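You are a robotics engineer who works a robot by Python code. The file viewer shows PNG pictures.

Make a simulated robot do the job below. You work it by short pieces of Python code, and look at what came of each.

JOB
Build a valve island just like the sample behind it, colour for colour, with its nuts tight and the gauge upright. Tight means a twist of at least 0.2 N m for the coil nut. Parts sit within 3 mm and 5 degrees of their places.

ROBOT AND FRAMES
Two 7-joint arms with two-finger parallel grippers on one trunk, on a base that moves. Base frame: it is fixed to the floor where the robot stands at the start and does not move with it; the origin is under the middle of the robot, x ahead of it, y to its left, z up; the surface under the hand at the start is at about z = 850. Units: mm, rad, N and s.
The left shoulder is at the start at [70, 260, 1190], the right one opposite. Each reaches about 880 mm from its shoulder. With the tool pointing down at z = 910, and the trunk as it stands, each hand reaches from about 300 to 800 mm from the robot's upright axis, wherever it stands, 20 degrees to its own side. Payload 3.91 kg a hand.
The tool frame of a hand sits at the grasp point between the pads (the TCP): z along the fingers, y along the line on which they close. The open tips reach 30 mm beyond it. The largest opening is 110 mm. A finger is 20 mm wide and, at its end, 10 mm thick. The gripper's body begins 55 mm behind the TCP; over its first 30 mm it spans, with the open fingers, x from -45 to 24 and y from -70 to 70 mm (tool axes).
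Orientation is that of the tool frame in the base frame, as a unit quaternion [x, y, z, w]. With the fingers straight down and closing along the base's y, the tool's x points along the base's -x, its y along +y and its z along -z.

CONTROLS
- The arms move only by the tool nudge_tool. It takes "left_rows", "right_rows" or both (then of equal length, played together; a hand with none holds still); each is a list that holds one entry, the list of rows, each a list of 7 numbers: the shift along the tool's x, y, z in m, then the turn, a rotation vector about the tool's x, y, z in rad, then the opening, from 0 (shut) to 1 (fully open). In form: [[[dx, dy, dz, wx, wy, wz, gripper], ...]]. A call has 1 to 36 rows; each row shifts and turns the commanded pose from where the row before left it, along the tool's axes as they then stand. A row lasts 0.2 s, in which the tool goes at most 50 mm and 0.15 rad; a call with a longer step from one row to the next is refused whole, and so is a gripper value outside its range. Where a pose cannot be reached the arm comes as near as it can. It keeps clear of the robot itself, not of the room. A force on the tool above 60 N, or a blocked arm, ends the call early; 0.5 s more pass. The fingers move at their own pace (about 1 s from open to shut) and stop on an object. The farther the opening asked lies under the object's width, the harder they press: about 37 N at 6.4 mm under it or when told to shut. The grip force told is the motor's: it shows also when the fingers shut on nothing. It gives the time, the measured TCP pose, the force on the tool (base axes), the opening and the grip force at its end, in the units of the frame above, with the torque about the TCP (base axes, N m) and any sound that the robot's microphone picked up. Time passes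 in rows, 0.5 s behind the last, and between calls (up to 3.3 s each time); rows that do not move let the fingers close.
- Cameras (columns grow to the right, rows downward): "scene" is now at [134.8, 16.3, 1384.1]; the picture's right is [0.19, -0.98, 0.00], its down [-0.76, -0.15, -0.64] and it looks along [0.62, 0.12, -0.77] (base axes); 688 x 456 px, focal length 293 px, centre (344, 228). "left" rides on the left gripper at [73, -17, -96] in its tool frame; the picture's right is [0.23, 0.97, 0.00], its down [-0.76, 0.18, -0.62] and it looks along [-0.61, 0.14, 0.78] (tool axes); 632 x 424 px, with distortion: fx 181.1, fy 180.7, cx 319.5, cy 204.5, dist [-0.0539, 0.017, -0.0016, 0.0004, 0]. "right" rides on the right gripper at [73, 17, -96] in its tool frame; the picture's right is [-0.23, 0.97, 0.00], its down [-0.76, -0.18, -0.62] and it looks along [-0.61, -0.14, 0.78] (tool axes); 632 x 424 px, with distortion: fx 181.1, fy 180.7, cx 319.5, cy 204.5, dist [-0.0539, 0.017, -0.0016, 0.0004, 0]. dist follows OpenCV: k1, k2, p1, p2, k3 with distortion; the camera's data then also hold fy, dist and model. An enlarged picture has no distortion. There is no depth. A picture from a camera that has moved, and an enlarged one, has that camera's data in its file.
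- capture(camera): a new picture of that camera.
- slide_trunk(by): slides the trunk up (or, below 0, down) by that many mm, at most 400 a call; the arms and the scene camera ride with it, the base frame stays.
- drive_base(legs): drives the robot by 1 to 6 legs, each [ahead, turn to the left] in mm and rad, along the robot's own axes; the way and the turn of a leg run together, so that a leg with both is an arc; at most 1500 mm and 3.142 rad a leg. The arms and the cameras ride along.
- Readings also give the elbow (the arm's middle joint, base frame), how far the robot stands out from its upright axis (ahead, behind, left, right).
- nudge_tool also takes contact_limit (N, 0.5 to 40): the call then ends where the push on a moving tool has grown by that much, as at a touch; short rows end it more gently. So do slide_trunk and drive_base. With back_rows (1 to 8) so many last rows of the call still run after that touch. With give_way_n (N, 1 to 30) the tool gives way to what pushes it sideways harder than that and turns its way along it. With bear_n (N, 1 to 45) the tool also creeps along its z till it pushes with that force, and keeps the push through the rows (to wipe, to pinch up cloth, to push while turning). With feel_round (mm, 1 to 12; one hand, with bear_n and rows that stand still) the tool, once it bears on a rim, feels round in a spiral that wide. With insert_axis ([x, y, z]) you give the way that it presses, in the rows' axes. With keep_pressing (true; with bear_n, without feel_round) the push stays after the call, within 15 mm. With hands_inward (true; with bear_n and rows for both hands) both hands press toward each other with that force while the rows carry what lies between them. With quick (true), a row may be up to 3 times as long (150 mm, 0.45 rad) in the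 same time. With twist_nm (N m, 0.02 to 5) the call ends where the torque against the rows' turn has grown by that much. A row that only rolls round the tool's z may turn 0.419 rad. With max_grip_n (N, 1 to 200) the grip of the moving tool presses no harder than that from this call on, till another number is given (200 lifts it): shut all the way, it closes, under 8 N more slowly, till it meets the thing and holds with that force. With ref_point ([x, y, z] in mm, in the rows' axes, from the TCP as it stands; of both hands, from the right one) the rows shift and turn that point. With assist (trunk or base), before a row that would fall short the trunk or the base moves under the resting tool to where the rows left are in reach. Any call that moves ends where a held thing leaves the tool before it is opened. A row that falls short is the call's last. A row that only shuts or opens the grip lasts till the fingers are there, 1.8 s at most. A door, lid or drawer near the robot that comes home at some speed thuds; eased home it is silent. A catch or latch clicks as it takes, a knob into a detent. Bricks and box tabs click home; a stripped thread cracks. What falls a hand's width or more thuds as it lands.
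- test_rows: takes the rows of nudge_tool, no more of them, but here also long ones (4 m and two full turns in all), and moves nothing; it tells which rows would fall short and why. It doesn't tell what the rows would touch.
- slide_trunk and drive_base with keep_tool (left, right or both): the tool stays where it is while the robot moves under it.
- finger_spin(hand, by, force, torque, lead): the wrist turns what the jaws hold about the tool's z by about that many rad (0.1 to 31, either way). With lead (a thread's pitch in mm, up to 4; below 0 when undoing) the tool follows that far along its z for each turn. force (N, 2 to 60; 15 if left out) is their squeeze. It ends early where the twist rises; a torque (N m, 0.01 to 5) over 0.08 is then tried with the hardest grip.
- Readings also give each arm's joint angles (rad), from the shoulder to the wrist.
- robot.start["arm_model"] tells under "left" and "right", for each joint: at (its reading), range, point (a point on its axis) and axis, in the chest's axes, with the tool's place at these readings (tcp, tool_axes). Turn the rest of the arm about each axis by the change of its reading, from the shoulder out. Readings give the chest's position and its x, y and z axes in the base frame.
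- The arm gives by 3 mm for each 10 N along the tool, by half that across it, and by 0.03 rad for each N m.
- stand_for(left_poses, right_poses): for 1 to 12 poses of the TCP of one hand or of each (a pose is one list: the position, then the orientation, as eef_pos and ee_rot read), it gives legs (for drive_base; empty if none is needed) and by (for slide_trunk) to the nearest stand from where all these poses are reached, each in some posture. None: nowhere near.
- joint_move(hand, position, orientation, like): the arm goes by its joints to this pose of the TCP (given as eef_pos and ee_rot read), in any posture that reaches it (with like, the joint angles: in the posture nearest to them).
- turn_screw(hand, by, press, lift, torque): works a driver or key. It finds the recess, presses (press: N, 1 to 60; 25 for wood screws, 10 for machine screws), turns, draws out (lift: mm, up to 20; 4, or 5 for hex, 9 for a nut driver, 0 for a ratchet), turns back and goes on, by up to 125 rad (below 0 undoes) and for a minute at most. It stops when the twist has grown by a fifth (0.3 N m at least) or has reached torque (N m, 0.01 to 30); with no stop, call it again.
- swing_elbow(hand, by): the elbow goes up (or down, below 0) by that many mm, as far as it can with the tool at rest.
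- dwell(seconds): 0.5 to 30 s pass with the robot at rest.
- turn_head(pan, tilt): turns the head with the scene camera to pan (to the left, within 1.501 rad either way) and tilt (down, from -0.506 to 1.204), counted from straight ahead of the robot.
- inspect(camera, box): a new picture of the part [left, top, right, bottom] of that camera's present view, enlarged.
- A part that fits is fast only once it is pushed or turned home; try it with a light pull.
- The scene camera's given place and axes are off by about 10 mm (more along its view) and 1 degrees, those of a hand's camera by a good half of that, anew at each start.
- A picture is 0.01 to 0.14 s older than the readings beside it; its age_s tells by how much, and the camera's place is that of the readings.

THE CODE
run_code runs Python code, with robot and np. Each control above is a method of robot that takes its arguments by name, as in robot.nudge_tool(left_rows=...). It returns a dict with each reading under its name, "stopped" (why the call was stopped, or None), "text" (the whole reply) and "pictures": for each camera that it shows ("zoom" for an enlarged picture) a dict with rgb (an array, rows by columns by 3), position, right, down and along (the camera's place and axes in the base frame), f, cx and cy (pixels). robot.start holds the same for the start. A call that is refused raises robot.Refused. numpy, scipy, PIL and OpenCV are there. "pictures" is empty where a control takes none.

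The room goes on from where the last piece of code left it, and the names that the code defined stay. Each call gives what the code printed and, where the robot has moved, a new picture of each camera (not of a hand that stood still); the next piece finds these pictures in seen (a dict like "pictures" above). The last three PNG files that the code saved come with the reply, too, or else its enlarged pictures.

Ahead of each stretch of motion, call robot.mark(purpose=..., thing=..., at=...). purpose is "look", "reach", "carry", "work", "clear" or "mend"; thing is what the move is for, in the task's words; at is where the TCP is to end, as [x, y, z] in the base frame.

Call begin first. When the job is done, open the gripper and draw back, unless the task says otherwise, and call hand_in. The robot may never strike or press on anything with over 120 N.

Request:
begin()

```text
The code runs in /workdir/runs/start0.
time: 0.0
left_eef_pos: [582.5, 226.6, 1155.5]
left_ee_rot: [0.0, 1.0, 0.0, -0.001]
left_ft_force: [-0.4, -0.9, -0.1]
left_torque: [0.0, 0.0, 0.02]
left_gripper_width: 109.8
left_grip_force: 0.1
left_joint angles: [2.243, 0.309, -2.098, 1.335, -1.459, 0.682, 2.464]
left_elbow: [367.6, 350.5, 1404.5]
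right_eef_pos: [464.0, -152.5, 1141.9]
right_ee_rot: [0.0, 1.0, 0.0, 0.0]
right_ft_force: [0.7, -0.2, -0.5]
right_torque: [-0.04, 0.01, -0.05]
right_gripper_width: 110.2
right_grip_force: 0.0
right_joint angles: [2.667, 0.133, -2.548, 1.972, -0.508, 0.759, -3.011]
right_elbow: [265.0, -294.0, 1511.8]
trunk travel left (down, up): [-700.0, 240.0]
robot x, y, heading: [0.9, 0.1, 0.005]
stands out: [636.0, 284.0, 432.0, 364.0]
chest position: [0.9, 0.6, 1189.2]
chest axes: [[1.0, 0.0, -0.0002], [0.0, 1.0, 0.0], [0.0002, 0.0, 1.0]]
head pan, tilt: [0.19, 0.881]
at 0 s; pictures: scene, right, left
```

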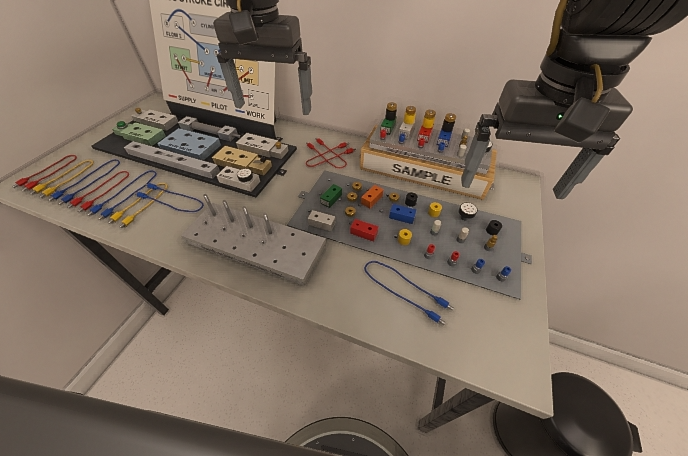

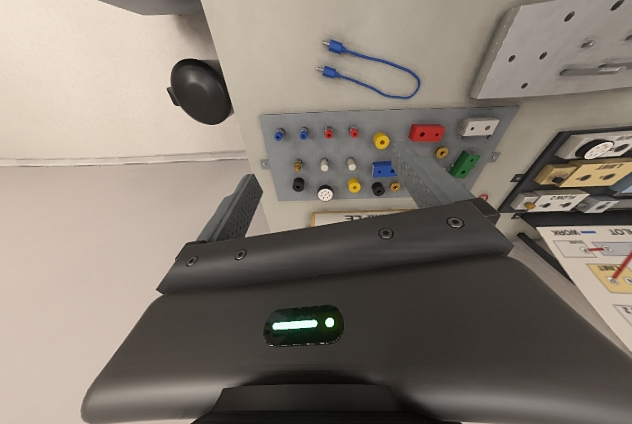

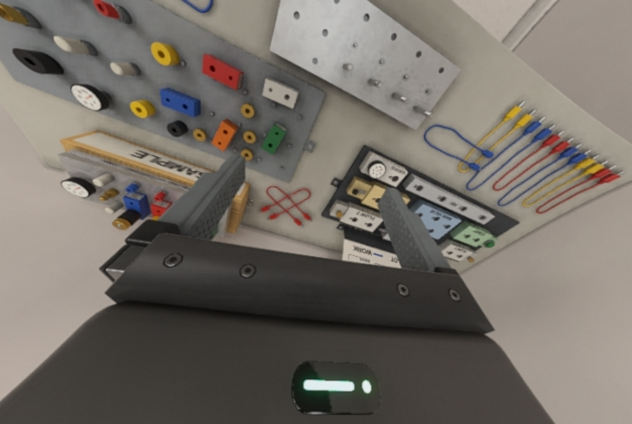

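```python
print(robot.start.keys())
for k,v in robot.start['pictures'].items():
    print(k,{a:(b if a!='rgb' else b.shape) for a,b in v.items()})
r1=robot.inspect(camera='scene',box=[350,85,510,205])
r2=robot.inspect(camera='scene',box=[170,180,340,295])
r3=robot.inspect(camera='scene',box=[290,165,540,305])
print(r1['text'])
print({a:(b if a!='rgb' else b.shape) for a,b in r1['pictures']['zoom'].items()})
print(robot.start['arm_model'])
```

```text
dict_keys(['stopped', 'text', 'time', 'left_eef_pos', 'left_ee_rot', 'left_ft_force', 'left_torque', 'left_gripper_width', 'left_grip_force', 'left_joint angles', 'left_elbow', 'right_eef_pos', 'right_ee_rot', 'right_ft_force', 'right_torque', 'right_gripper_width', 'right_grip_force', 'right_joint angles', 'right_elbow', 'trunk travel left (down, up)', 'robot x, y, heading', 'stands out', 'chest position', 'chest axes', 'head pan, tilt', 'pictures', 'arm_model'])
scene {'position': array([ 134.8,   16.3, 1384.1]), 'right': array([ 0.1886, -0.982 ,  0.    ]), 'down': array([-0.7582, -0.1456, -0.6356]), 'along': array([ 0.6242,  0.1199, -0.772 ]), 'f': 292.8, 'cx': 344.0, 'cy': 228.0, 'age_s': 0.04, 'rgb': (456, 688, 3)}
right {'position': array([ 391.1, -135.5, 1238.4]), 'right': array([ 2.275e-01,  9.738e-01, -7.000e-04]), 'down': array([ 0.7612, -0.1774,  0.6237]), 'along': array([ 0.6073, -0.1424, -0.7816]), 'f': 181.1, 'cx': 319.5, 'cy': 204.5, 'fy': 180.7, 'dist': array([-0.0539,  0.017 , -0.0016,  0.0004,  0.    ]), 'model': 'radial', 'age_s': 0.033, 'rgb': (424, 632, 3)}
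left {'position': array([ 509.9,  209. , 1253.5]), 'right': array([-0.2282,  0.9736,  0.0021]), 'down': array([0.7614, 0.1771, 0.6236]), 'along': array([ 0.6068,  0.144 , -0.7818]), 'f': 181.1, 'cx': 319.5, 'cy': 204.5, 'fy': 180.7, 'dist': array([-0.0539,  0.017 , -0.0016,  0.0004,  0.    ]), 'model': 'radial', 'age_s': 0.036, 'rgb': (424, 632, 3)}
3.80 times; it has an f, cx and cy of its own
{'position': array([ 134.8,   16.3, 1384.1]), 'right': array([ 0.1886, -0.982 ,  0.    ]), 'down': array([-0.7582, -0.1456, -0.6356]), 'along': array([ 0.6242,  0.1199, -0.772 ]), 'f': 1112.5, 'cx': 17.2, 'cy': 543.4, 'age_s': 0.04, 'rgb': (456, 688, 3)}
{'left': {'at': [2.24292, 0.3084, -2.09771, 1.33605, -1.45997, 0.68225, 2.46371], 'range': [[-1.15192, 2.96706], [-0.40143, 2.56563], [-2.56563, 2.56563], [0.03491, 2.51327], [-1.46608, 1.46608], [-2.00713, 2.00713], [-3.00197, 3.00197]], 'point': [[69.8, 187.8, 0.1], [69.8, 260.1, 0.1], [154.4, 294.6, 67.5], [368.0, 349.4, 217.5], [544.0, 195.0, 217.2], [582.1, 225.7, 157.0], [582.1, 225.7, 102.0]], 'axis': [[0.0, -1.0, 0.0], [-0.6227, 0.0, 0.7824], [-0.7455, -0.3035, -0.5934], [0.4189, 0.4791, -0.7713], [-0.6045, -0.4868, -0.6306], [-0.6271, 0.7789, -0.0001], [-0.0002, 0.0, 1.0]], 'slides': [False, False, False, False, False, False, False], 'tcp': [582.1, 225.7, -33.0], 'tool_axes': [[-1.0, 0.0, -0.0002], [0.0, 1.0, 0.0], [0.0002, 0.0, -1.0]]}, 'right': {'at': [2.66651, 0.1323, -2.54836, 1.97257, -0.50859, 0.75974, -3.00999], 'range': [[-1.15192, 2.96706], [-0.40143, 2.56563], [-2.56563, 2.56563], [0.03491, 2.51327], [-1.46608, 1.46608], [-2.00713, 2.00713], [-3.00197, 3.00197]], 'point': [[69.8, -187.8, 0.1], [69.8, -260.2, 0.1], [121.2, -275.2, 100.2], [265.2, -292.9, 324.0], [411.1, -159.6, 198.4], [464.0, -152.6, 142.2], [464.0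, -152.6, 87.2]], 'axis': [[0.0, -1.0, 0.0], [0.8894, 0.0, -0.4572], [0.4532, -0.1319, 0.8816], [-0.4472, 0.8219, 0.3528], [0.7186, 0.0952, 0.6889], [-0.1313, 0.9913, -0.0001], [0.0002, -0.0001, -1.0]], 'slides': [False, False, False, False, False, False, False], 'tcp': [464.1, -152.6, -47.8], 'tool_axes': [[-1.0, 0.0, -0.0002], [0.0, 1.0, -0.0001], [0.0002, -0.0001, -1.0]]}}
at 0 s; pictures: 002_zoom.png, 003_zoom.png, 004_zoom.png
```

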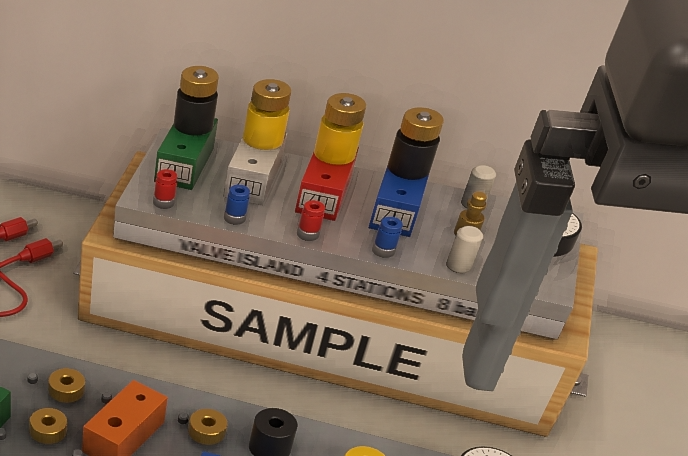

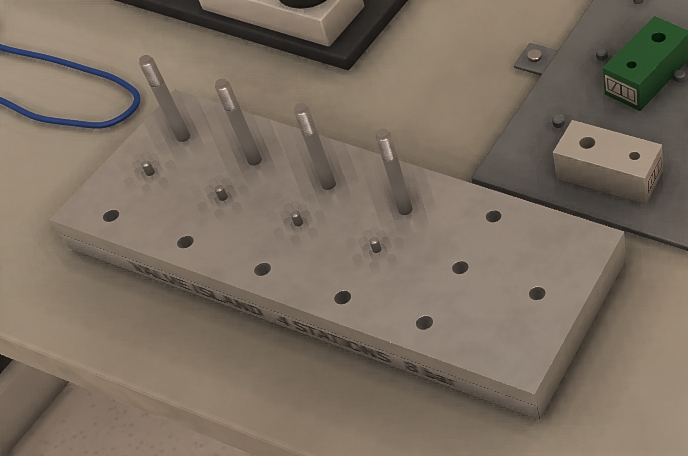

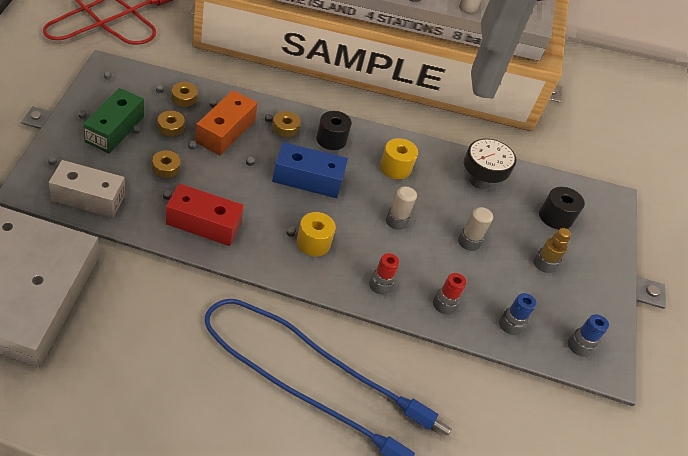

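```python
from PIL import Image
import cv2
def zoom(cam,box,name=None):
    r=robot.inspect(camera=cam,box=box)
    p=r['pictures']['zoom']
    if name: Image.fromarray(p['rgb']).save(name)
    return p
Z={}
Z['s1']=zoom('scene',[365,92,479,168],'a.png')
Z['l1']=zoom('left',[45,120,200,235],'b.png')
Z['s2']=zoom('scene',[430,115,544,191],'c.png')
```

```text
at 0 s; pictures: a.png, b.png, c.png
```

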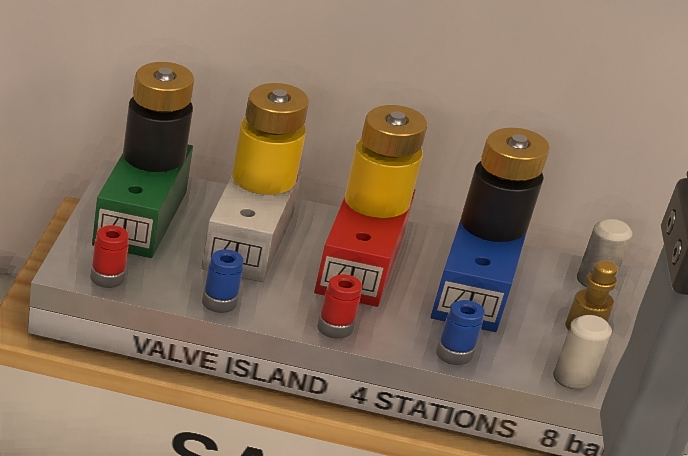

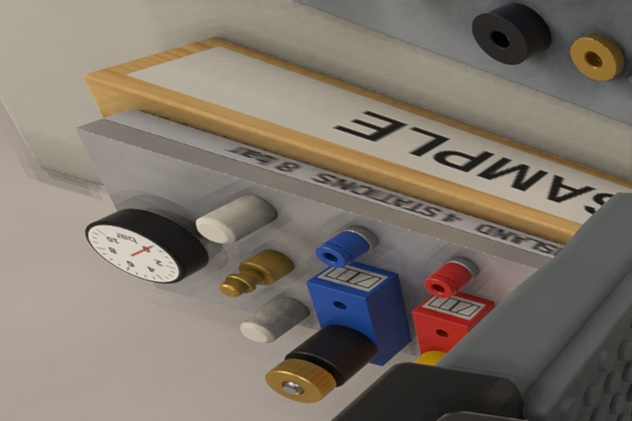

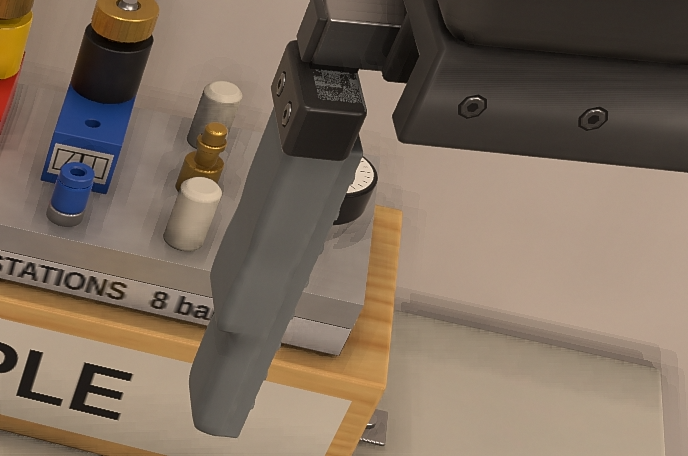

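```python
Z['t1']=zoom('scene',[296,172,410,248],'a.png')
Z['t2']=zoom('scene',[385,185,499,261],'b.png')
Z['t3']=zoom('scene',[410,218,524,294],'c.png')
```

```text
at 0 s; pictures: a.png, b.png, c.png
```

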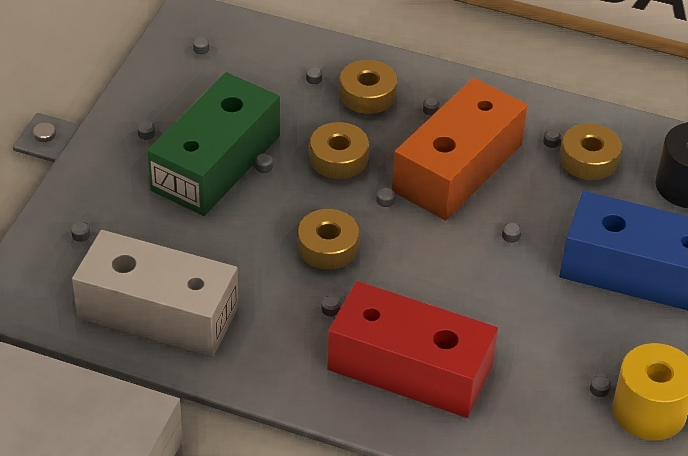

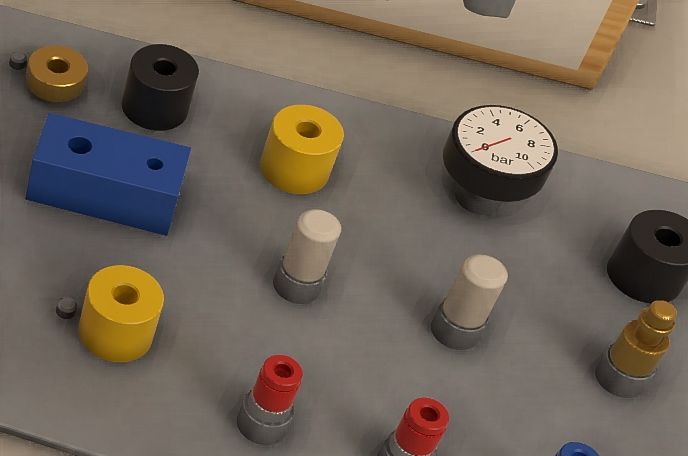

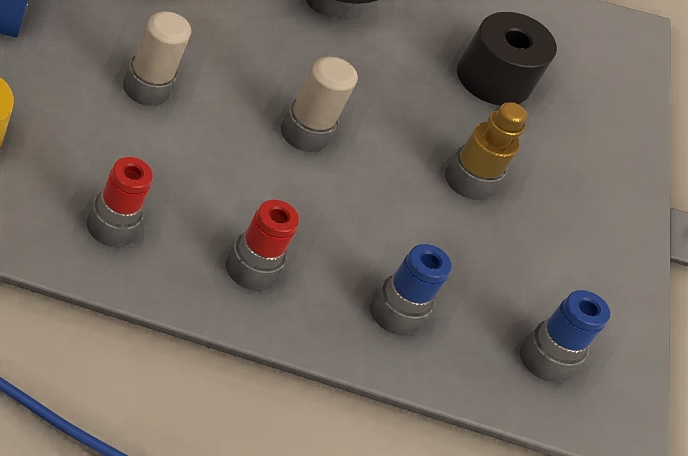

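```python
Z['r1']=zoom('right',[260,115,380,205],'a.png')
Z['r2']=zoom('right',[360,105,510,205],'b.png')
Z['l2']=zoom('left',[140,40,310,170],'c.png')
```

```text
at 0 s; pictures: a.png, b.png, c.png
```

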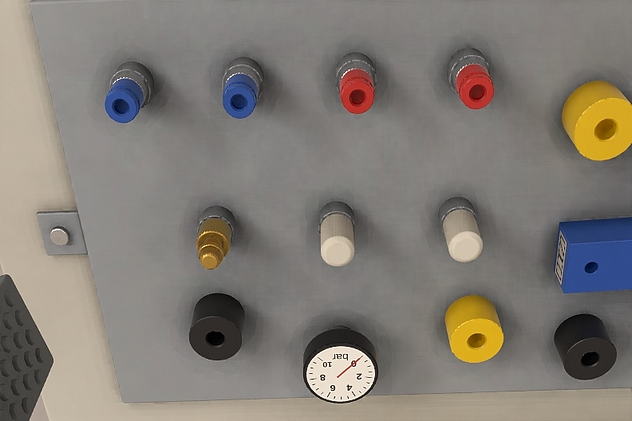

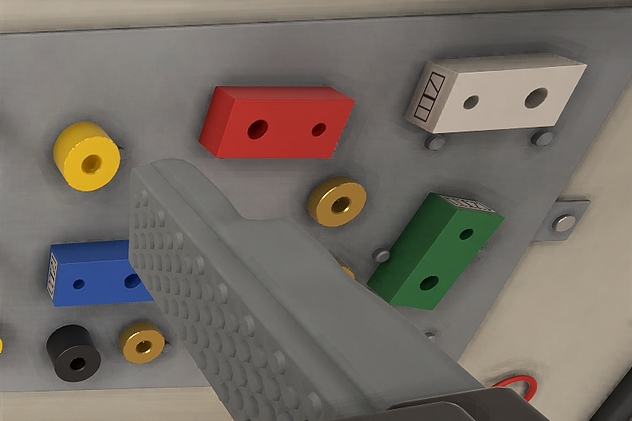

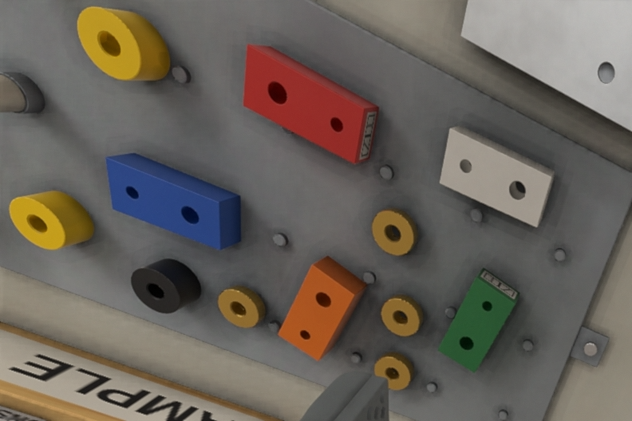

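```python
Z['m1']=zoom('scene',[178,188,292,264],'a.png')
Z['m2']=zoom('scene',[222,212,336,288],'b.png')
Z['l3']=zoom('left',[265,0,465,135],'c.png')
```

```text
at 0 s; pictures: a.png, b.png, c.png
```

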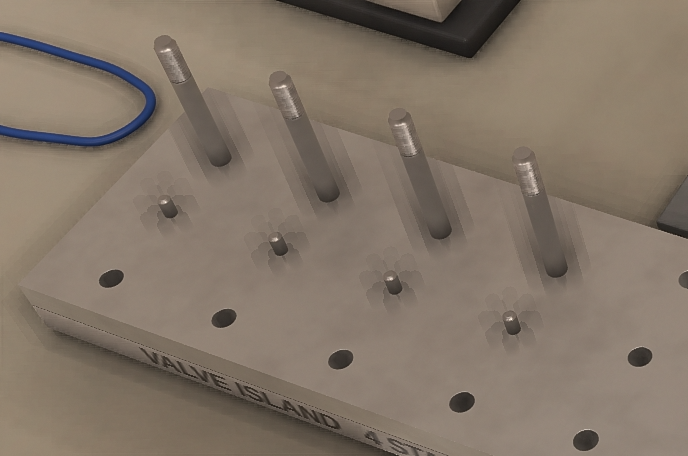

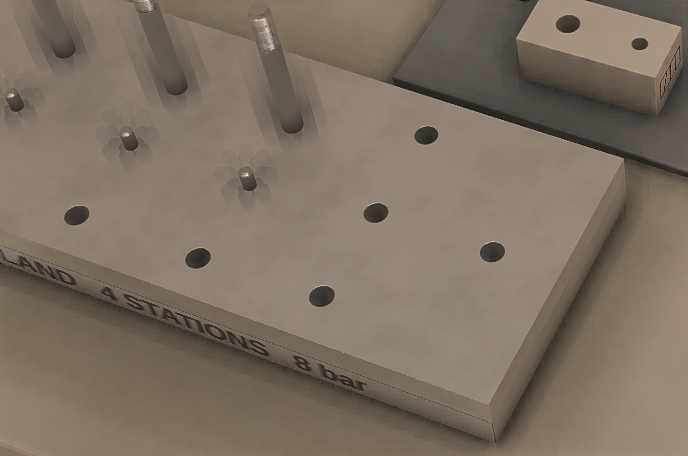

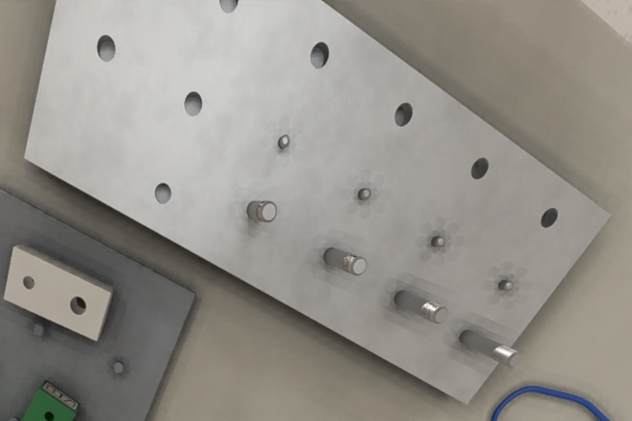

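```python
from scipy.spatial.transform import Rotation as Rot
from scipy.optimize import least_squares
np.set_printoptions(precision=2,suppress=True,linewidth=160)
def camR(p): 
    M=np.array([p['right'],p['down'],p['along']]).T
    U,_,Vt=np.linalg.svd(M); return U@Vt
def nrm(p,uv):
    uv=np.array(uv,float)
    if 'dist' in p and p.get('dist') is not None:
        K=np.array([[p['f'],0,p['cx']],[0,p.get('fy',p['f']),p['cy']],[0,0,1]])
        x=cv2.undistortPoints(uv.reshape(1,1,2),K,np.array(p['dist'])).ravel()
        return np.array([x[0],x[1],1.])
    return np.array([(uv[0]-p['cx'])/p['f'],(uv[1]-p['cy'])/p.get('fy',p['f']),1.])
def ray(p,uv):
    d=camR(p)@nrm(p,uv); return np.array(p['position'],float),d/np.linalg.norm(d)
def onz(p,uv,z):
    o,d=ray(p,uv); return o+d*(z-o[2])/d[2]
def tri(*obs):
    A=np.zeros((3,3));b=np.zeros(3);rs=[]
    for p,uv in obs:
        o,d=ray(p,uv);M=np.eye(3)-np.outer(d,d);A+=M;b+=M@o;rs.append((o,M))
    X=np.linalg.solve(A,b); return X,[np.linalg.norm(M@(X-o)) for o,M in rs]
for k in Z: print(k,{a:b for a,b in Z[k].items() if a in('f','fy','cx','cy','dist')},Z[k]['rgb'].shape)
O={ 'F1':[('m1',(111,278)),('l3',(549,217))],
'F2':[('m1',(224,318)),('l3',(480,168))],
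'F3':[('m1',(341,359)),('l3',(403,114))],
'F4':[('m1',(461,402)),('l3',(319,55))],
'P':[('m2',(376,213)),('l3',(193,103))],
'SB':[('m2',(426,135)),('l3',(163,193))],
'G':[('m2',(492,252)),('l3',(106,48))],
'st1':[('m1',(164,42)),('l3',(513,358))],
'st2':[('m1',(280,78)),('l3',(437,314))],
'st3':[('m1',(400,115)),('l3',(357,265))],
'st4':[('m1',(524,153)),('l3',(266,211))],
'wB':[('t1',(124,264)),('l2',(517,189)),('r2',(536,98))],
'wS':[('t1',(196,284)),('l2',(465,166)),('r2',(471,102))],
'rB':[('t1',(446,340)),('l2',(277,92)),('r2',(258,130))],
'rS':[('t1',(372,315)),('l2',(336,124)),('r2',(319,129))],
'gB':[('t1',(232,105)),('l2',(466,343)),('r2',(429,283))],
'gS':[('t1',(191,146)),('l2',(487,306)),('r2',(466,234))],
'bB':[('t2',(80,145)),('l2',(190,215)),('r2',(132,281))],
'bS':[('t2',(155,164)),('l2',(132,192)),('r2',(79,285))],
'n1':[('t1',(328,231)),('l2',(393,233)),('r2',(341,205))],
'n4':[('t1',(592,144)),('l2',(238,309)),('r2',(144,347))],
'y1':[('t2',(125,294)),('l2',(109,43)),('r2',(91,164))],
'y2':[('t2',(309,129)),('l2',(37,223)),('r1',(477,340))],
'k1':[('t2',(165,67)),('l2',(155,290)),('r1',(590,358))],
'k2':[('t3',(518,39)),('r1',(215,338))],
'fr1':[('t3',(132,173)),('r1',(477,92))],
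'fr2':[('t3',(279,216)),('r1',(358,97))],
'fb1':[('t3',(430,261)),('r1',(239,102))],
'fb2':[('t3',(588,308)),('r1',(121,105))],
}
for k,v in O.items():
    X,e=tri(*[(Z[a],uv) for a,uv in v]); print(k,X,np.array(e))
```

```text
s1 {'f': 1756.6, 'cx': -124.0, 'cy': 816.0} (456, 688, 3)
l1 {'f': 633.9, 'cx': 1026.0, 'cy': 307.8} (421, 632, 3)
s2 {'f': 1756.6, 'cx': -514.0, 'cy': 678.0} (456, 688, 3)
t1 {'f': 1756.6, 'cx': 290.0, 'cy': 336.0} (456, 688, 3)
t2 {'f': 1756.6, 'cx': -244.0, 'cy': 258.0} (456, 688, 3)
t3 {'f': 1756.6, 'cx': -394.0, 'cy': 60.0} (456, 688, 3)
r1 {'f': 833.1, 'cx': 313.7, 'cy': 418.7} (421, 632, 3)
r2 {'f': 725.5, 'cx': -163.0, 'cy': 416.0} (421, 632, 3)
l2 {'f': 559.7, 'cx': 620.2, 'cy': 528.2} (421, 632, 3)
m1 {'f': 1756.6, 'cx': 998.0, 'cy': 240.0} (456, 688, 3)
m2 {'f': 1756.6, 'cx': 734.0, 'cy': 96.0} (456, 688, 3)
l3 {'f': 535.0, 'cx': 176.3, 'cy': 628.7} (421, 632, 3)
F1 [468.34 415.6  872.82] [0.55 0.55]
F2 [458.6  365.44 873.4 ] [0.52 0.52]
F3 [448.87 314.9  874.42] [0.11 0.11]
F4 [439.14 265.09 875.21] [0.36 0.36]
P [469.37 209.61 875.45] [0.58 0.58]
SB [507.23 202.61 874.87] [0.9 0.9]
G [460.52 164.11 876.39] [0.75 0.75]
st1 [532.56 402.87 934.87] [0.06 0.06]
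st2 [522.97 352.11 935.3 ] [0.51 0.51]
st3 [512.95 302.04 936.51] [0.35 0.35]
st4 [503.1  251.77 937.92] [0.81 0.81]
wB [566.05 164.08 877.27] [1.5  4.76 5.86]
wS [561.16 134.38 877.57] [1.43 5.12 6.12]
rB [550.53  36.71 879.39] [1.25 4.79 5.6 ]
rS [557.46  65.65 878.94] [1.41 5.11 6.09]
gB [662.6  141.79 876.86] [0.99 6.25 6.65]
gS [635.28 153.27 876.63] [1.2  5.88 6.61]
bB [622.12 -20.45 879.03] [1.5  5.62 6.54]
bS [617.   -49.58 879.85] [1.21 5.43 6.16]
n1 [608.2   91.19 866.55] [1.33 5.47 6.34]
n4 [677.73  -8.88 867.5 ] [1.07 6.43 6.77]
y1 [549.07 -41.98 880.29] [1.69 4.81 5.94]
y2 [ 646.63 -108.21  880.12] [1.42 5.81 6.93]
k1 [672.17 -51.27 879.25] [1.48 6.06 7.02]
k2 [ 594.39 -229.92  902.39] [1.94 1.94]
fr1 [509.33 -94.69 899.78] [2.38 2.38]
fr2 [ 498.86 -141.36  903.13] [1.73 1.73]
fb1 [ 489.12 -187.51  905.01] [1.28 1.28]
fb2 [ 478.45 -232.67  908.15] [0.64 0.64]
at 0 s; pictures: none, as the robot has not moved
```

```python
AM=robot.start['arm_model']
def fk(hand,q,full=False):
    m=AM[hand];R=np.eye(3);t=np.zeros(3);pts=[]
    for i in range(7):
        a=np.array(m['axis'][i]);a/=np.linalg.norm(a);p=np.array(m['point'][i])
        pts.append(R@p+t)
        Ri=Rot.from_rotvec(a*(q[i]-m['at'][i])).as_matrix();ti=p-Ri@p
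        t=R@ti+t;R=R@Ri
    P=R@np.array(m['tcp'])+t;Rt=R@np.array(m['tool_axes']).T
    return (P,Rt,np.array(pts)) if full else (P,Rt)
def Rdown(yaw):
    return Rot.from_euler('z',yaw,degrees=True).as_matrix()@np.diag([-1.,1,-1])
def ik(hand,P,R,q0,w=0.02):
    rg=np.array(AM[hand]['range']);mid=rg.mean(1);hw=(rg[:,1]-rg[:,0])/2
    def f(q):
        p,r=fk(hand,q)
        return np.r_[(p-P),300*Rot.from_matrix(r@R.T).as_rotvec(),w*100*((q-mid)/hw)**4*0.3]
    s=least_squares(f,np.clip(q0,rg[:,0]+1e-3,rg[:,1]-1e-3),bounds=(rg[:,0],rg[:,1]))
    return s.x,np.linalg.norm(s.fun[:6])
q0=np.array(robot.start['left_joint angles'])
pts={'F1':(468,415,915),'st1':(532,403,930),'F4':(439,265,915),'G':(460,164,920),'green':(650,147,890),'n4':(678,-9,885),'k2':(610,-245,895),'fb2':(490,-250,905)}
for head in (-25,-35,-45):
  Rc=Rot.from_euler('z',head,degrees=True).as_matrix()
  print('heading',head)
  for k,P in pts.items():
    out=[]
    for yaw in (-11,-101):
        Pc=Rc.T@(np.array(P)-[0,0,1189]);q,e=ik('left',Pc,Rc.T@Rdown(yaw),q0)
        out.append(f"{np.round(q,2)} e={e:.1f}")
    print(k,*out)
S0=robot.start['pictures']['scene']
for uv in [(0,202),(552,416),(541,173),(300,321)]: print(onz(S0,uv,850))
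quat=lambda R:Rot.from_matrix(R).as_quat().tolist()
print(robot.stand_for(left_poses=[list(map(float,P))+quat(Rdown(-11)) for P in pts.values()])['text'])
```

```text
heading -25
F1 [ 0.16  2.   -0.75  2.2  -0.87  0.05  2.26] e=0.0 [ 0.14  2.01 -0.74  2.2  -0.85  0.05  0.69] e=0.0
st1 [ 2.45  1.5  -2.57  1.9  -1.47  0.02  2.18] e=34.2 [ 2.45  1.5  -2.57  1.9  -1.47  0.02  0.61] e=34.2
F4 [ 2.33  1.29 -2.57  2.51 -1.26 -0.08  2.93] e=4.4 [ 2.33  1.29 -2.57  2.51 -1.26 -0.08  1.36] e=4.4
G [ 2.21  0.94 -2.57  2.39 -0.95 -0.03  3.  ] e=32.0 [ 1.99  0.96 -2.2   2.47 -1.21 -0.06  1.67] e=0.0
green [ 1.79  0.85 -2.09  1.64 -1.21  0.12  2.6 ] e=0.0 [ 1.81  0.84 -2.12  1.65 -1.19  0.13  1.03] e=0.0
n4 [ 1.7   0.44 -2.04  1.26 -1.21  0.24  2.65] e=0.0 [ 1.74  0.42 -2.11  1.28 -1.15  0.28  1.12] e=0.0
k2 [ 1.64 -0.28 -2.28  0.54 -1.21  0.65  2.73] e=0.0 [ 1.68 -0.26 -2.35  0.64 -1.11  0.69  1.27] e=0.0
fb2 [ 1.59 -0.13 -1.7   1.07 -1.47  0.1   3.  ] e=10.6 [ 1.78 -0.15 -2.05  1.27 -1.13  0.34  1.69] e=0.0
heading -35
F1 [ 0.64  2.14 -1.33  2.21 -0.84  0.04  2.14] e=0.0 [ 0.62  2.14 -1.32  2.22 -0.82  0.04  0.57] e=0.0
st1 [ 0.44  2.07 -1.06  2.07 -0.88  0.15  2.18] e=0.0 [ 0.41  2.08 -1.05  2.07 -0.85  0.16  0.61] e=0.0
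F4 [-0.58  2.45 -0.77  2.51 -0.   -0.22  2.57] e=13.3 [-0.58  2.45 -0.77  2.51 -0.   -0.22  1.  ] e=13.3
G [ 2.35  1.34 -2.57  2.5  -1.25 -0.05  3.  ] e=35.4 [ 2.28  1.18 -2.57  2.51 -1.17 -0.07  1.6 ] e=19.6
green [ 1.86  1.15 -2.12  1.81 -1.27  0.05  2.63] e=0.0 [ 1.88  1.14 -2.14  1.81 -1.26  0.05  1.06] e=0.0
n4 [ 1.74  0.74 -2.04  1.51 -1.22  0.15  2.76] e=0.0 [ 1.78  0.73 -2.11  1.52 -1.17  0.17  1.21] e=0.0
k2 [ 1.67  0.13 -1.97  1.02 -1.28  0.28  2.9 ] e=0.0 [ 1.73  0.11 -2.13  1.08 -1.15  0.39  1.42] e=0.0
fb2 [ 1.58  0.1  -1.7   1.19 -1.47  0.12  3.  ] e=44.6 [ 1.8   0.1  -2.06  1.53 -1.11  0.25  1.85] e=0.0
heading -45
F1 [-0.26  2.25 -1.69  2.19  0.36  0.08  2.11] e=0.0 [-0.3   2.25 -1.69  2.19  0.4   0.08  0.55] e=0.0
st1 [ 0.75  2.24 -1.48  2.06 -0.83  0.17  2.06] e=0.0 [ 0.71  2.25 -1.48  2.06 -0.79  0.17  0.5 ] e=0.0
F4 [-0.26  2.29 -1.23  2.51 -0.   -0.21  2.38] e=18.6 [-0.26  2.29 -1.23  2.51 -0.   -0.21  0.81] e=18.7
G [-0.63  2.49 -0.7   2.51  0.   -0.19  2.82] e=32.1 [-0.63  2.49 -0.7   2.51 -0.   -0.19  1.25] e=32.1
green [ 1.86  1.47 -2.01  1.91 -1.41 -0.03  2.6 ] e=0.0 [ 1.87  1.47 -2.02  1.91 -1.41 -0.03  1.03] e=0.0
n4 [ 1.79  1.04 -2.07  1.7  -1.25  0.07  2.81] e=0.0 [ 1.83  1.03 -2.13  1.7  -1.22  0.09  1.25] e=0.0
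k2 [ 1.61  0.46 -1.76  1.3  -1.42  0.08  3.  ] e=0.0 [ 1.77  0.42 -2.11  1.38 -1.15  0.26  1.56] e=0.0
fb2 [ 1.56  0.37 -1.67  1.34 -1.47  0.12  3.  ] e=74.8 [ 1.83  0.35 -2.08  1.76 -1.12  0.16  1.98] e=0.0
[485.55 976.62 850.  ]
[ 257.62 -287.48  850.  ]
[ 866.02 -403.93  850.  ]
[329.51 137.62 850.  ]
legs: [[0.0, -1.047]]
by: 100.0
at 0 s; pictures: scene
```

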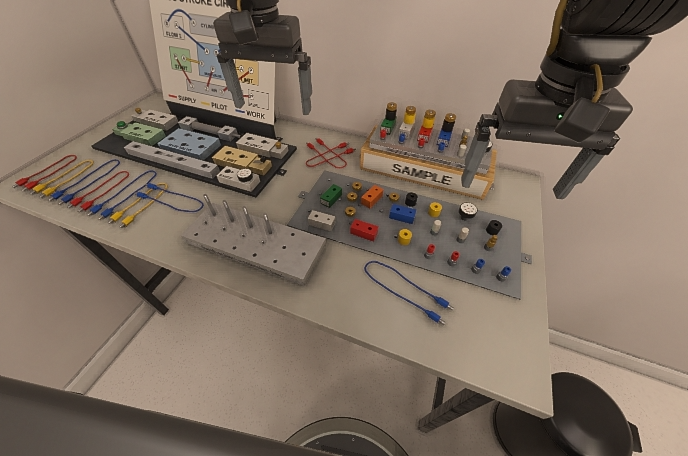

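```python
import time
rg=np.array(AM['left']['range'])
def rod(a,t):
    K=np.array([[0,-a[2],a[1]],[a[2],0,-a[0]],[-a[1],a[0],0]]);return np.eye(3)+np.sin(t)*K+(1-np.cos(t))*K@K
AX={h:[np.array(a)/np.linalg.norm(a) for a in AM[h]['axis']] for h in AM}
PT={h:np.array(AM[h]['point']) for h in AM}
def fkj(hand,q):
    m=AM[hand];R=np.eye(3);t=np.zeros(3);ps=[];axs=[]
    for i in range(7):
        a=AX[hand][i];p=PT[hand][i];ps.append(R@p+t);axs.append(R@a)
        Ri=rod(a,q[i]-m['at'][i]);t=R@(p-Ri@p)+t;R=R@Ri
    P=R@np.array(m['tcp'])+t;Rt=R@np.array(m['tool_axes']).T
    ps=np.array(ps);axs=np.array(axs)
    J=np.r_[np.cross(axs,P-ps).T,300*axs.T]
    return P,Rt,J,ps
def ikm(hand,P,R,q,n=60):
    q=q.copy();mid=rg.mean(1)
    for it in range(n):
        p,r,J,ps=fkj(hand,q);e=np.r_[P-p,300*Rot.from_matrix(R@r.T).as_rotvec()]
        Ji=J.T@np.linalg.inv(J@J.T+100*np.eye(6))
        g=np.exp(-(q-rg[:,0])/0.25)-np.exp(-(rg[:,1]-q)/0.25)
        N=np.eye(7)-np.linalg.pinv(J)@J
        dq=Ji@e+(0.15*N@g if it<n-8 else 0)
        q=q+dq*min(1,0.25/np.abs(dq).max())
    return q,np.linalg.norm(e),np.minimum(q-rg[:,0],rg[:,1]-q)
t0=time.time()
for head in (-18,-25,-35,-50,-60):
 for dz in (0,100,180):
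  Rc=Rot.from_euler('z',head,degrees=True).as_matrix();s=''
  for k,P in pts.items():
        Pc=Rc.T@(np.array(P)-[0,0,1189+dz]);q,e,m=ikm('left',Pc,Rc.T@Rdown(-60),q0,40)
        s+=f"{k}:{m[:6].min():.2f}(j{m[:6].argmin()+1}) q7={q[6]:.1f}{'!' if e>2 else ' '} "
  print(head,dz,s)
print(time.time()-t0)
```

```text
-18 0 F1:-0.08(j5) q7=1.4  st1:0.02(j5) q7=1.3  F4:0.07(j4) q7=2.1  G:0.16(j4) q7=2.3  green:0.34(j5) q7=1.7  n4:0.35(j5) q7=1.8  k2:-0.23(j3) q7=2.3  fb2:0.06(j2) q7=2.3  
-18 100 F1:0.30(j5) q7=1.3  st1:0.28(j5) q7=1.3  F4:0.23(j4) q7=1.9  G:0.30(j4) q7=2.2  green:0.42(j5) q7=1.6  n4:0.40(j5) q7=1.7  k2:-0.67(j3) q7=2.8  fb2:0.02(j2) q7=2.1  
-18 180 F1:0.57(j3) q7=1.2  st1:0.50(j5) q7=1.2  F4:0.42(j4) q7=1.8  G:0.42(j5) q7=2.0  green:0.50(j5) q7=1.5  n4:0.34(j3) q7=1.6  k2:-0.77(j3) q7=2.9! fb2:-0.08(j2) q7=2.1  
-25 0 F1:0.06(j5) q7=1.4  st1:-0.15(j5) q7=1.3  F4:-0.03(j4) q7=2.1  G:0.04(j4) q7=2.4  green:0.30(j5) q7=1.8  n4:0.35(j5) q7=1.9  k2:0.14(j2) q7=2.0  fb2:0.25(j2) q7=2.4  
-25 100 F1:0.31(j5) q7=1.3  st1:0.24(j5) q7=1.2  F4:0.16(j4) q7=1.9  G:0.20(j4) q7=2.2  green:0.41(j5) q7=1.7  n4:0.42(j5) q7=1.8  k2:-0.04(j3) q7=2.1  fb2:0.23(j2) q7=2.3  
-25 180 F1:0.54(j3) q7=1.2  st1:0.55(j5) q7=1.2  F4:0.35(j4) q7=1.7  G:0.39(j4) q7=2.1  green:0.52(j5) q7=1.6  n4:0.48(j3) q7=1.6  k2:-0.59(j3) q7=2.7  fb2:0.18(j2) q7=2.1  
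-35 0 F1:0.30(j4) q7=1.3  st1:0.29(j5) q7=1.3  F4:-0.13(j4) q7=2.1  G:-0.10(j4) q7=2.4  green:0.22(j5) q7=1.8  n4:0.32(j5) q7=1.9  k2:0.34(j5) q7=2.2  fb2:0.35(j5) q7=2.6  
-35 100 F1:0.44(j4) q7=1.2  st1:0.32(j5) q7=1.2  F4:0.09(j4) q7=1.8  G:0.09(j4) q7=2.3  green:0.39(j5) q7=1.7  n4:0.42(j5) q7=1.9  k2:0.38(j5) q7=2.0  fb2:0.37(j5) q7=2.5  
-35 180 F1:0.22(j3) q7=1.1  st1:0.43(j3) q7=1.2  F4:0.29(j4) q7=1.6  G:0.29(j4) q7=2.0  green:0.55(j5) q7=1.6  n4:0.51(j5) q7=1.8  k2:0.36(j2) q7=1.9  fb2:0.40(j5) q7=2.3  
-50 0 F1:0.09(j2) q7=1.0  st1:0.22(j2) q7=1.1  F4:-0.09(j4) q7=1.7  G:-0.23(j4) q7=2.3  green:-0.00(j5) q7=1.7  n4:0.21(j5) q7=2.0  k2:0.33(j5) q7=2.3  fb2:0.33(j5) q7=2.7  
-50 100 F1:0.21(j2) q7=1.0  st1:0.34(j2) q7=1.0  F4:0.08(j4) q7=1.5  G:-0.01(j4) q7=2.1  green:0.40(j5) q7=1.7  n4:0.40(j5) q7=1.9  k2:0.40(j5) q7=2.2  fb2:0.36(j5) q7=2.6  
-50 180 F1:0.21(j2) q7=0.8  st1:0.30(j3) q7=0.9  F4:-0.01(j3) q7=1.4  G:0.20(j4) q7=1.9  green:0.58(j3) q7=1.6  n4:0.57(j5) q7=1.8  k2:0.47(j5) q7=2.1  fb2:0.41(j5) q7=2.5  
-60 0 F1:-0.11(j2) q7=0.9  st1:0.01(j2) q7=1.0  F4:-0.02(j4) q7=1.4  G:-0.18(j4) q7=2.0  green:0.28(j5) q7=1.7  n4:0.06(j5) q7=1.9  k2:0.29(j5) q7=2.4  fb2:0.30(j5) q7=2.8  
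-60 100 F1:0.01(j2) q7=0.8  st1:0.11(j2) q7=0.9  F4:0.14(j4) q7=1.3  G:-0.00(j4) q7=1.8  green:0.45(j5) q7=1.6  n4:0.41(j5) q7=1.9  k2:0.39(j5) q7=2.3  fb2:0.35(j5) q7=2.7  
-60 180 F1:0.02(j2) q7=0.7  st1:0.13(j2) q7=0.8  F4:0.07(j3) q7=1.2  G:0.20(j4) q7=1.7  green:0.47(j3) q7=1.6  n4:0.59(j3) q7=1.8  k2:0.49(j5) q7=2.2  fb2:0.42(j5) q7=2.6  
3.4280898571014404
at 0 s; pictures: none, as the robot has not moved
```

```python
pts2={'F1':(468,415,915,-11),'st1':(532,403,1000,-11),'st4':(503,252,1000,-11),'F4h':(439,265,970,-11),'SFh':(432,217,980,-11),'Gh':(460,164,990,-11),'green':(650,147,890,-23),'n4':(678,-9,885,-11),'k2':(620,-245,895,-20),'fb2':(495,-250,905,-40),'ga':(635,-175,905,-11)}
res=[]
for head in (-30,-35,-40,-45):
 for ah in (0,-40,-80):
  for dz in (120,170,210):
    h=np.radians(head);c=ah*np.array([np.sin(h)/h,(1-np.cos(h))/h,0])
    Rc=Rot.from_euler('z',head,degrees=True).as_matrix();mm=[];q7=[]
    for k,P in pts2.items():
        Pc=Rc.T@(np.array(P[:3])-c-[0,0,1189+dz]);q,e,m=ikm('left',Pc,Rc.T@Rdown(P[3]),q0,40)
        mm.append(m[:6].min() if e<2 else -1);q7.append(q[6])
    res.append((min(mm),head,ah,dz,np.array(mm),max(q7)))
res.sort(key=lambda x:-x[0])
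print(list(pts2))
for r in res[:10]:print(r)
```

```text
['F1', 'st1', 'st4', 'F4h', 'SFh', 'Gh', 'green', 'n4', 'k2', 'fb2', 'ga']
(np.float64(0.10864718676250851), -45, 0, 210, array([0.13, 0.48, 0.28, 0.21, 0.11, 0.11, 0.62, 0.53, 0.39, 0.36, 0.35]), np.float64(2.9173390095016316))
(np.float64(0.1066477051844803), -40, -40, 170, array([0.24, 0.36, 0.24, 0.19, 0.11, 0.16, 0.54, 0.45, 0.16, 0.36, 0.34]), np.float64(3.008074861211439))
(np.float64(0.10646747121175215), -45, -40, 210, array([0.11, 0.49, 0.37, 0.27, 0.18, 0.21, 0.62, 0.52, 0.34, 0.39, 0.39]), np.float64(2.8872215427659085))
(np.float64(0.08161586974368618), -45, -40, 170, array([0.25, 0.44, 0.29, 0.18, 0.08, 0.12, 0.57, 0.46, 0.38, 0.35, 0.33]), np.float64(2.9850340406874056))
(np.float64(0.07306328650377614), -45, -80, 120, array([0.5 , 0.35, 0.1 , 0.16, 0.07, 0.09, 0.44, 0.39, 0.19, 0.34, 0.3 ]), np.float64(3.011387751720857))
(np.float64(0.06311166383538813), -40, 0, 210, array([0.06, 0.48, 0.3 , 0.21, 0.12, 0.14, 0.62, 0.5 , 0.42, 0.36, 0.35]), np.float64(2.9751091894340536))
(np.float64(0.04556135241261794), -35, 0, 210, array([0.27, 0.45, 0.32, 0.22, 0.14, 0.18, 0.59, 0.48, 0.05, 0.37, 0.36]), np.float64(3.0064184383078425))
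(np.float64(0.0352720921990346), -35, 0, 170, array([0.27, 0.33, 0.23, 0.12, 0.04, 0.09, 0.52, 0.42, 0.34, 0.33, 0.31]), np.float64(3.107107810451273))
(np.float64(0.00923049780867613), -40, 0, 170, array([0.23, 0.42, 0.21, 0.11, 0.01, 0.04, 0.55, 0.44, 0.35, 0.32, 0.3 ]), np.float64(3.0880772208921976))
(np.float64(-2.2175228436616123e-05), -45, 0, 170, array([ 0.25,  0.46,  0.2 ,  0.11, -0.  ,  0.01,  0.59,  0.46,  0.34,  0.32,  0.29]), np.float64(3.0436597589817116))
at 0 s; pictures: none, as the robot has not moved
```

```python
res=[]
for head in (-35,-42,-50,-57):
 for c in ((-40,0),(-70,0),(-100,0),(-130,0)):
  for dz in (60,110,160):
    Rc=Rot.from_euler('z',head,degrees=True).as_matrix();mm=[];q7=[]
    for k,P in pts2.items():
        Pc=Rc.T@(np.array(P[:3])-[c[0],c[1],1189+dz]);q,e,m=ikm('left',Pc,Rc.T@Rdown(P[3]),q0,40)
        mm.append(m[:6].min() if e<2 else -1);q7.append(q[6])
    res.append((round(min(mm),2),head,c,dz,np.array(mm),round(max(q7),2)))
res.sort(key=lambda x:-x[0])
print(list(pts2))
for r in res[:10]:print(r)
```

```text
['F1', 'st1', 'st4', 'F4h', 'SFh', 'Gh', 'green', 'n4', 'k2', 'fb2', 'ga']
(np.float64(0.32), -57, (-130, 0), 160, array([0.32, 0.43, 0.43, 0.46, 0.35, 0.36, 0.57, 0.53, 0.45, 0.41, 0.4 ]), np.float64(2.57))
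(np.float64(0.27), -57, (-130, 0), 110, array([0.32, 0.42, 0.4 , 0.38, 0.27, 0.29, 0.48, 0.43, 0.36, 0.36, 0.34]), np.float64(2.64))
(np.float64(0.26), -50, (-100, 0), 160, array([0.33, 0.42, 0.33, 0.36, 0.26, 0.26, 0.58, 0.49, 0.38, 0.39, 0.38]), np.float64(2.71))
(np.float64(0.26), -57, (-100, 0), 160, array([0.26, 0.39, 0.46, 0.38, 0.26, 0.27, 0.57, 0.53, 0.41, 0.4 , 0.39]), np.float64(2.63))
(np.float64(0.21), -57, (-130, 0), 60, array([0.29, 0.37, 0.41, 0.33, 0.21, 0.24, 0.27, 0.32, 0.3 , 0.31, 0.27]), np.float64(2.68))
(np.float64(0.17), -57, (-70, 0), 160, array([0.2 , 0.32, 0.4 , 0.29, 0.17, 0.17, 0.55, 0.54, 0.39, 0.38, 0.37]), np.float64(2.71))
(np.float64(0.17), -57, (-100, 0), 110, array([0.26, 0.35, 0.43, 0.29, 0.17, 0.19, 0.48, 0.42, 0.34, 0.34, 0.32]), np.float64(2.7))
(np.float64(0.16), -50, (-70, 0), 160, array([0.33, 0.46, 0.36, 0.27, 0.16, 0.18, 0.59, 0.49, 0.38, 0.37, 0.35]), np.float64(2.79))
(np.float64(0.11), -42, (-70, 0), 160, array([0.3 , 0.34, 0.21, 0.28, 0.19, 0.23, 0.53, 0.45, 0.11, 0.37, 0.35]), np.float64(2.86))
(np.float64(0.11), -50, (-100, 0), 110, array([0.42, 0.41, 0.29, 0.28, 0.17, 0.11, 0.44, 0.4 , 0.35, 0.35, 0.32]), np.float64(2.79))
at 0 s; pictures: none, as the robot has not moved
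```

```python
Z['fL']=zoom('left',[150,140,270,240],'a.png')
Z['fR']=zoom('left',[360,175,480,275],'b.png')
Z['sf']=zoom('scene',[205,30,325,120],'c.png')
Z['lg']=zoom('left',[45,160,125,215])
```

```text
at 0 s; pictures: a.png, b.png, c.png
```

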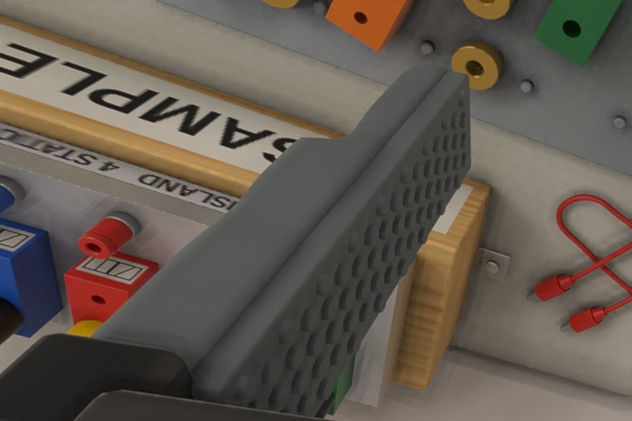

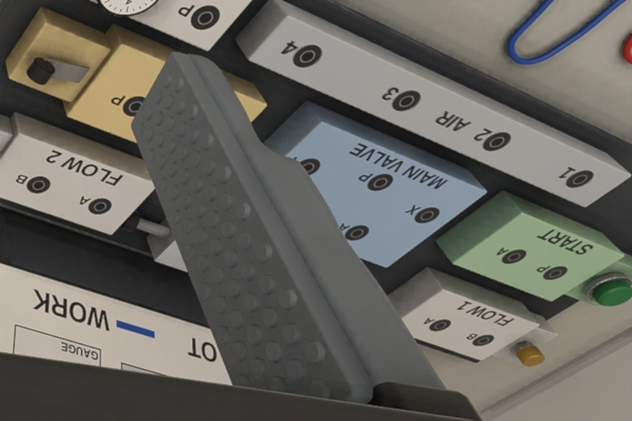

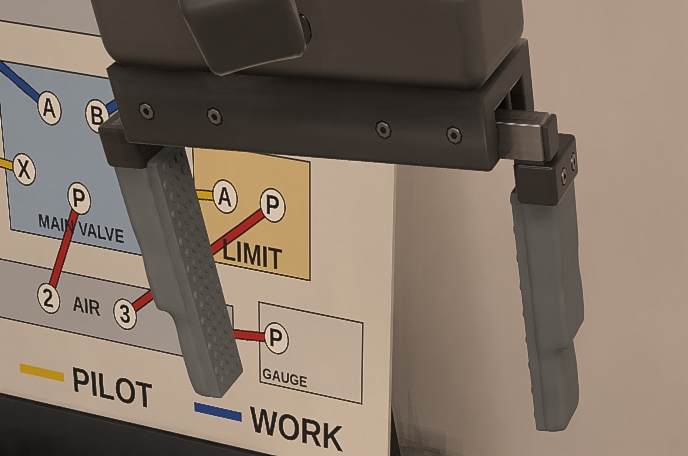

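```python
st=robot.start
Rt=Rot.from_quat(st['left_ee_rot']).as_matrix();Pt=np.array(st['left_eef_pos'])
pl=st['pictures']['left']
print('cam in tool',Rt.T@(pl['position']-Pt));print(np.round(Rt.T@camR(pl),4).tolist())
Rt0=np.diag([-1.,1,-1])
for k,uv in (('fL',(468,75)),('fL',(471,168)),('fR',(174,53)),('fR',(132,123))):
    o,d=ray(Z[k],uv);o=Rt.T@(o-Pt);d=Rt.T@d
    print(k,o+d*(30-o[2])/d[2])
LOG=[]
robot.mark(purpose='reach',thing='red valve',at=[554,51,890])
r=robot.slide_trunk(by=155,keep_tool='left');print(r['text'])
```

```text
cam in tool [ 72.8  -17.6  -97.85]
[[0.2282, -0.7602, -0.6083], [0.9736, 0.1771, 0.1439], [-0.0017, -0.6251, 0.7805]]
fL [  5.3  -59.24  30.  ]
fL [-14.95 -59.15  30.  ]
fR [ 4.32 57.98 30.  ]
fR [-14.97  57.38  30.  ]
time: 2.7
left_eef_pos: [581.3, 225.6, 1156.2]
left_ee_rot: [0.0, 1.0, 0.0, -0.002]
left_ft_force: [0.3, -0.7, 0.1]
left_torque: [0.01, 0.03, 0.02]
left_gripper_width: 109.8
left_grip_force: 0.0
left_joint angles: [1.977, 0.4, -2.07, 1.529, -1.255, 0.387, 2.667]
left_elbow: [406.8, 383.0, 1470.5]
right_eef_pos: [464.4, -151.6, 1296.6]
right_ee_rot: [0.0, 1.0, 0.0, 0.0]
right_ft_force: [-0.2, -0.1, -0.1]
right_torque: [-0.01, -0.01, 0.0]
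right_gripper_width: 110.2
right_grip_force: 0.0
right_joint angles: [2.665, 0.133, -2.548, 1.972, -0.51, 0.759, -3.011]
right_elbow: [267.3, -292.5, 1667.0]
trunk travel left (down, up): [-855.0, 85.0]
robot x, y, heading: [0.9, 0.1, 0.005]
stands out: [634.0, 284.0, 463.0, 364.0]
chest position: [0.6, 0.8, 1345.1]
chest axes: [[1.0, 0.0, -0.0001], [0.0, 1.0, -0.0001], [0.0001, 0.0001, 1.0]]
head pan, tilt: [0.19, 0.881]
at 3 s; pictures: scene, right
```

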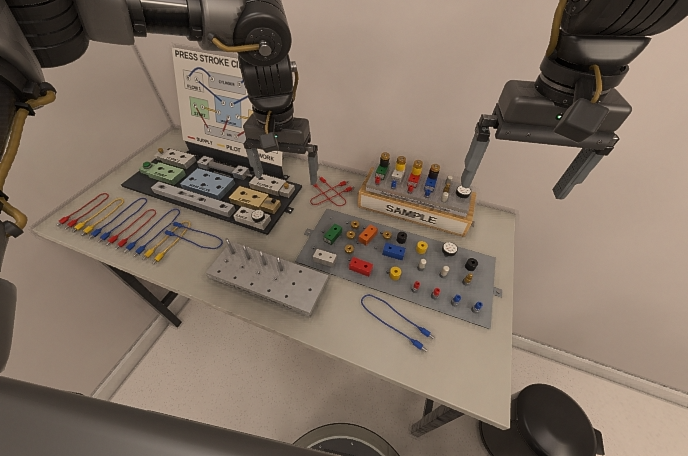

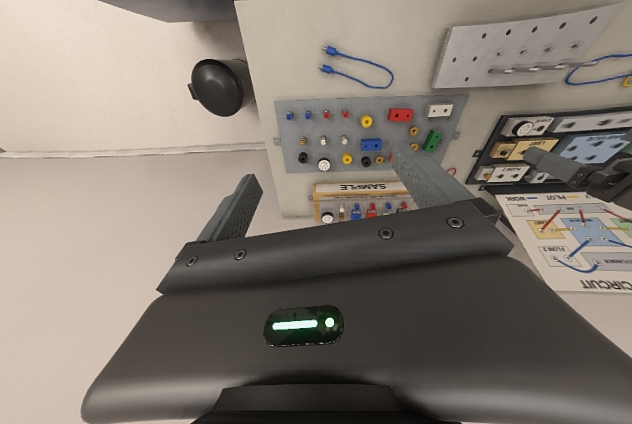

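```python
Z['s3']=zoom('scene',[366,140,480,216],'a.png')
Z['s4']=zoom('right',[310,175,415,245],'b.png')
Z['s5']=zoom('scene',[400,225,514,301],'c.png')
```

```text
at 3 s; pictures: a.png, b.png, c.png
```

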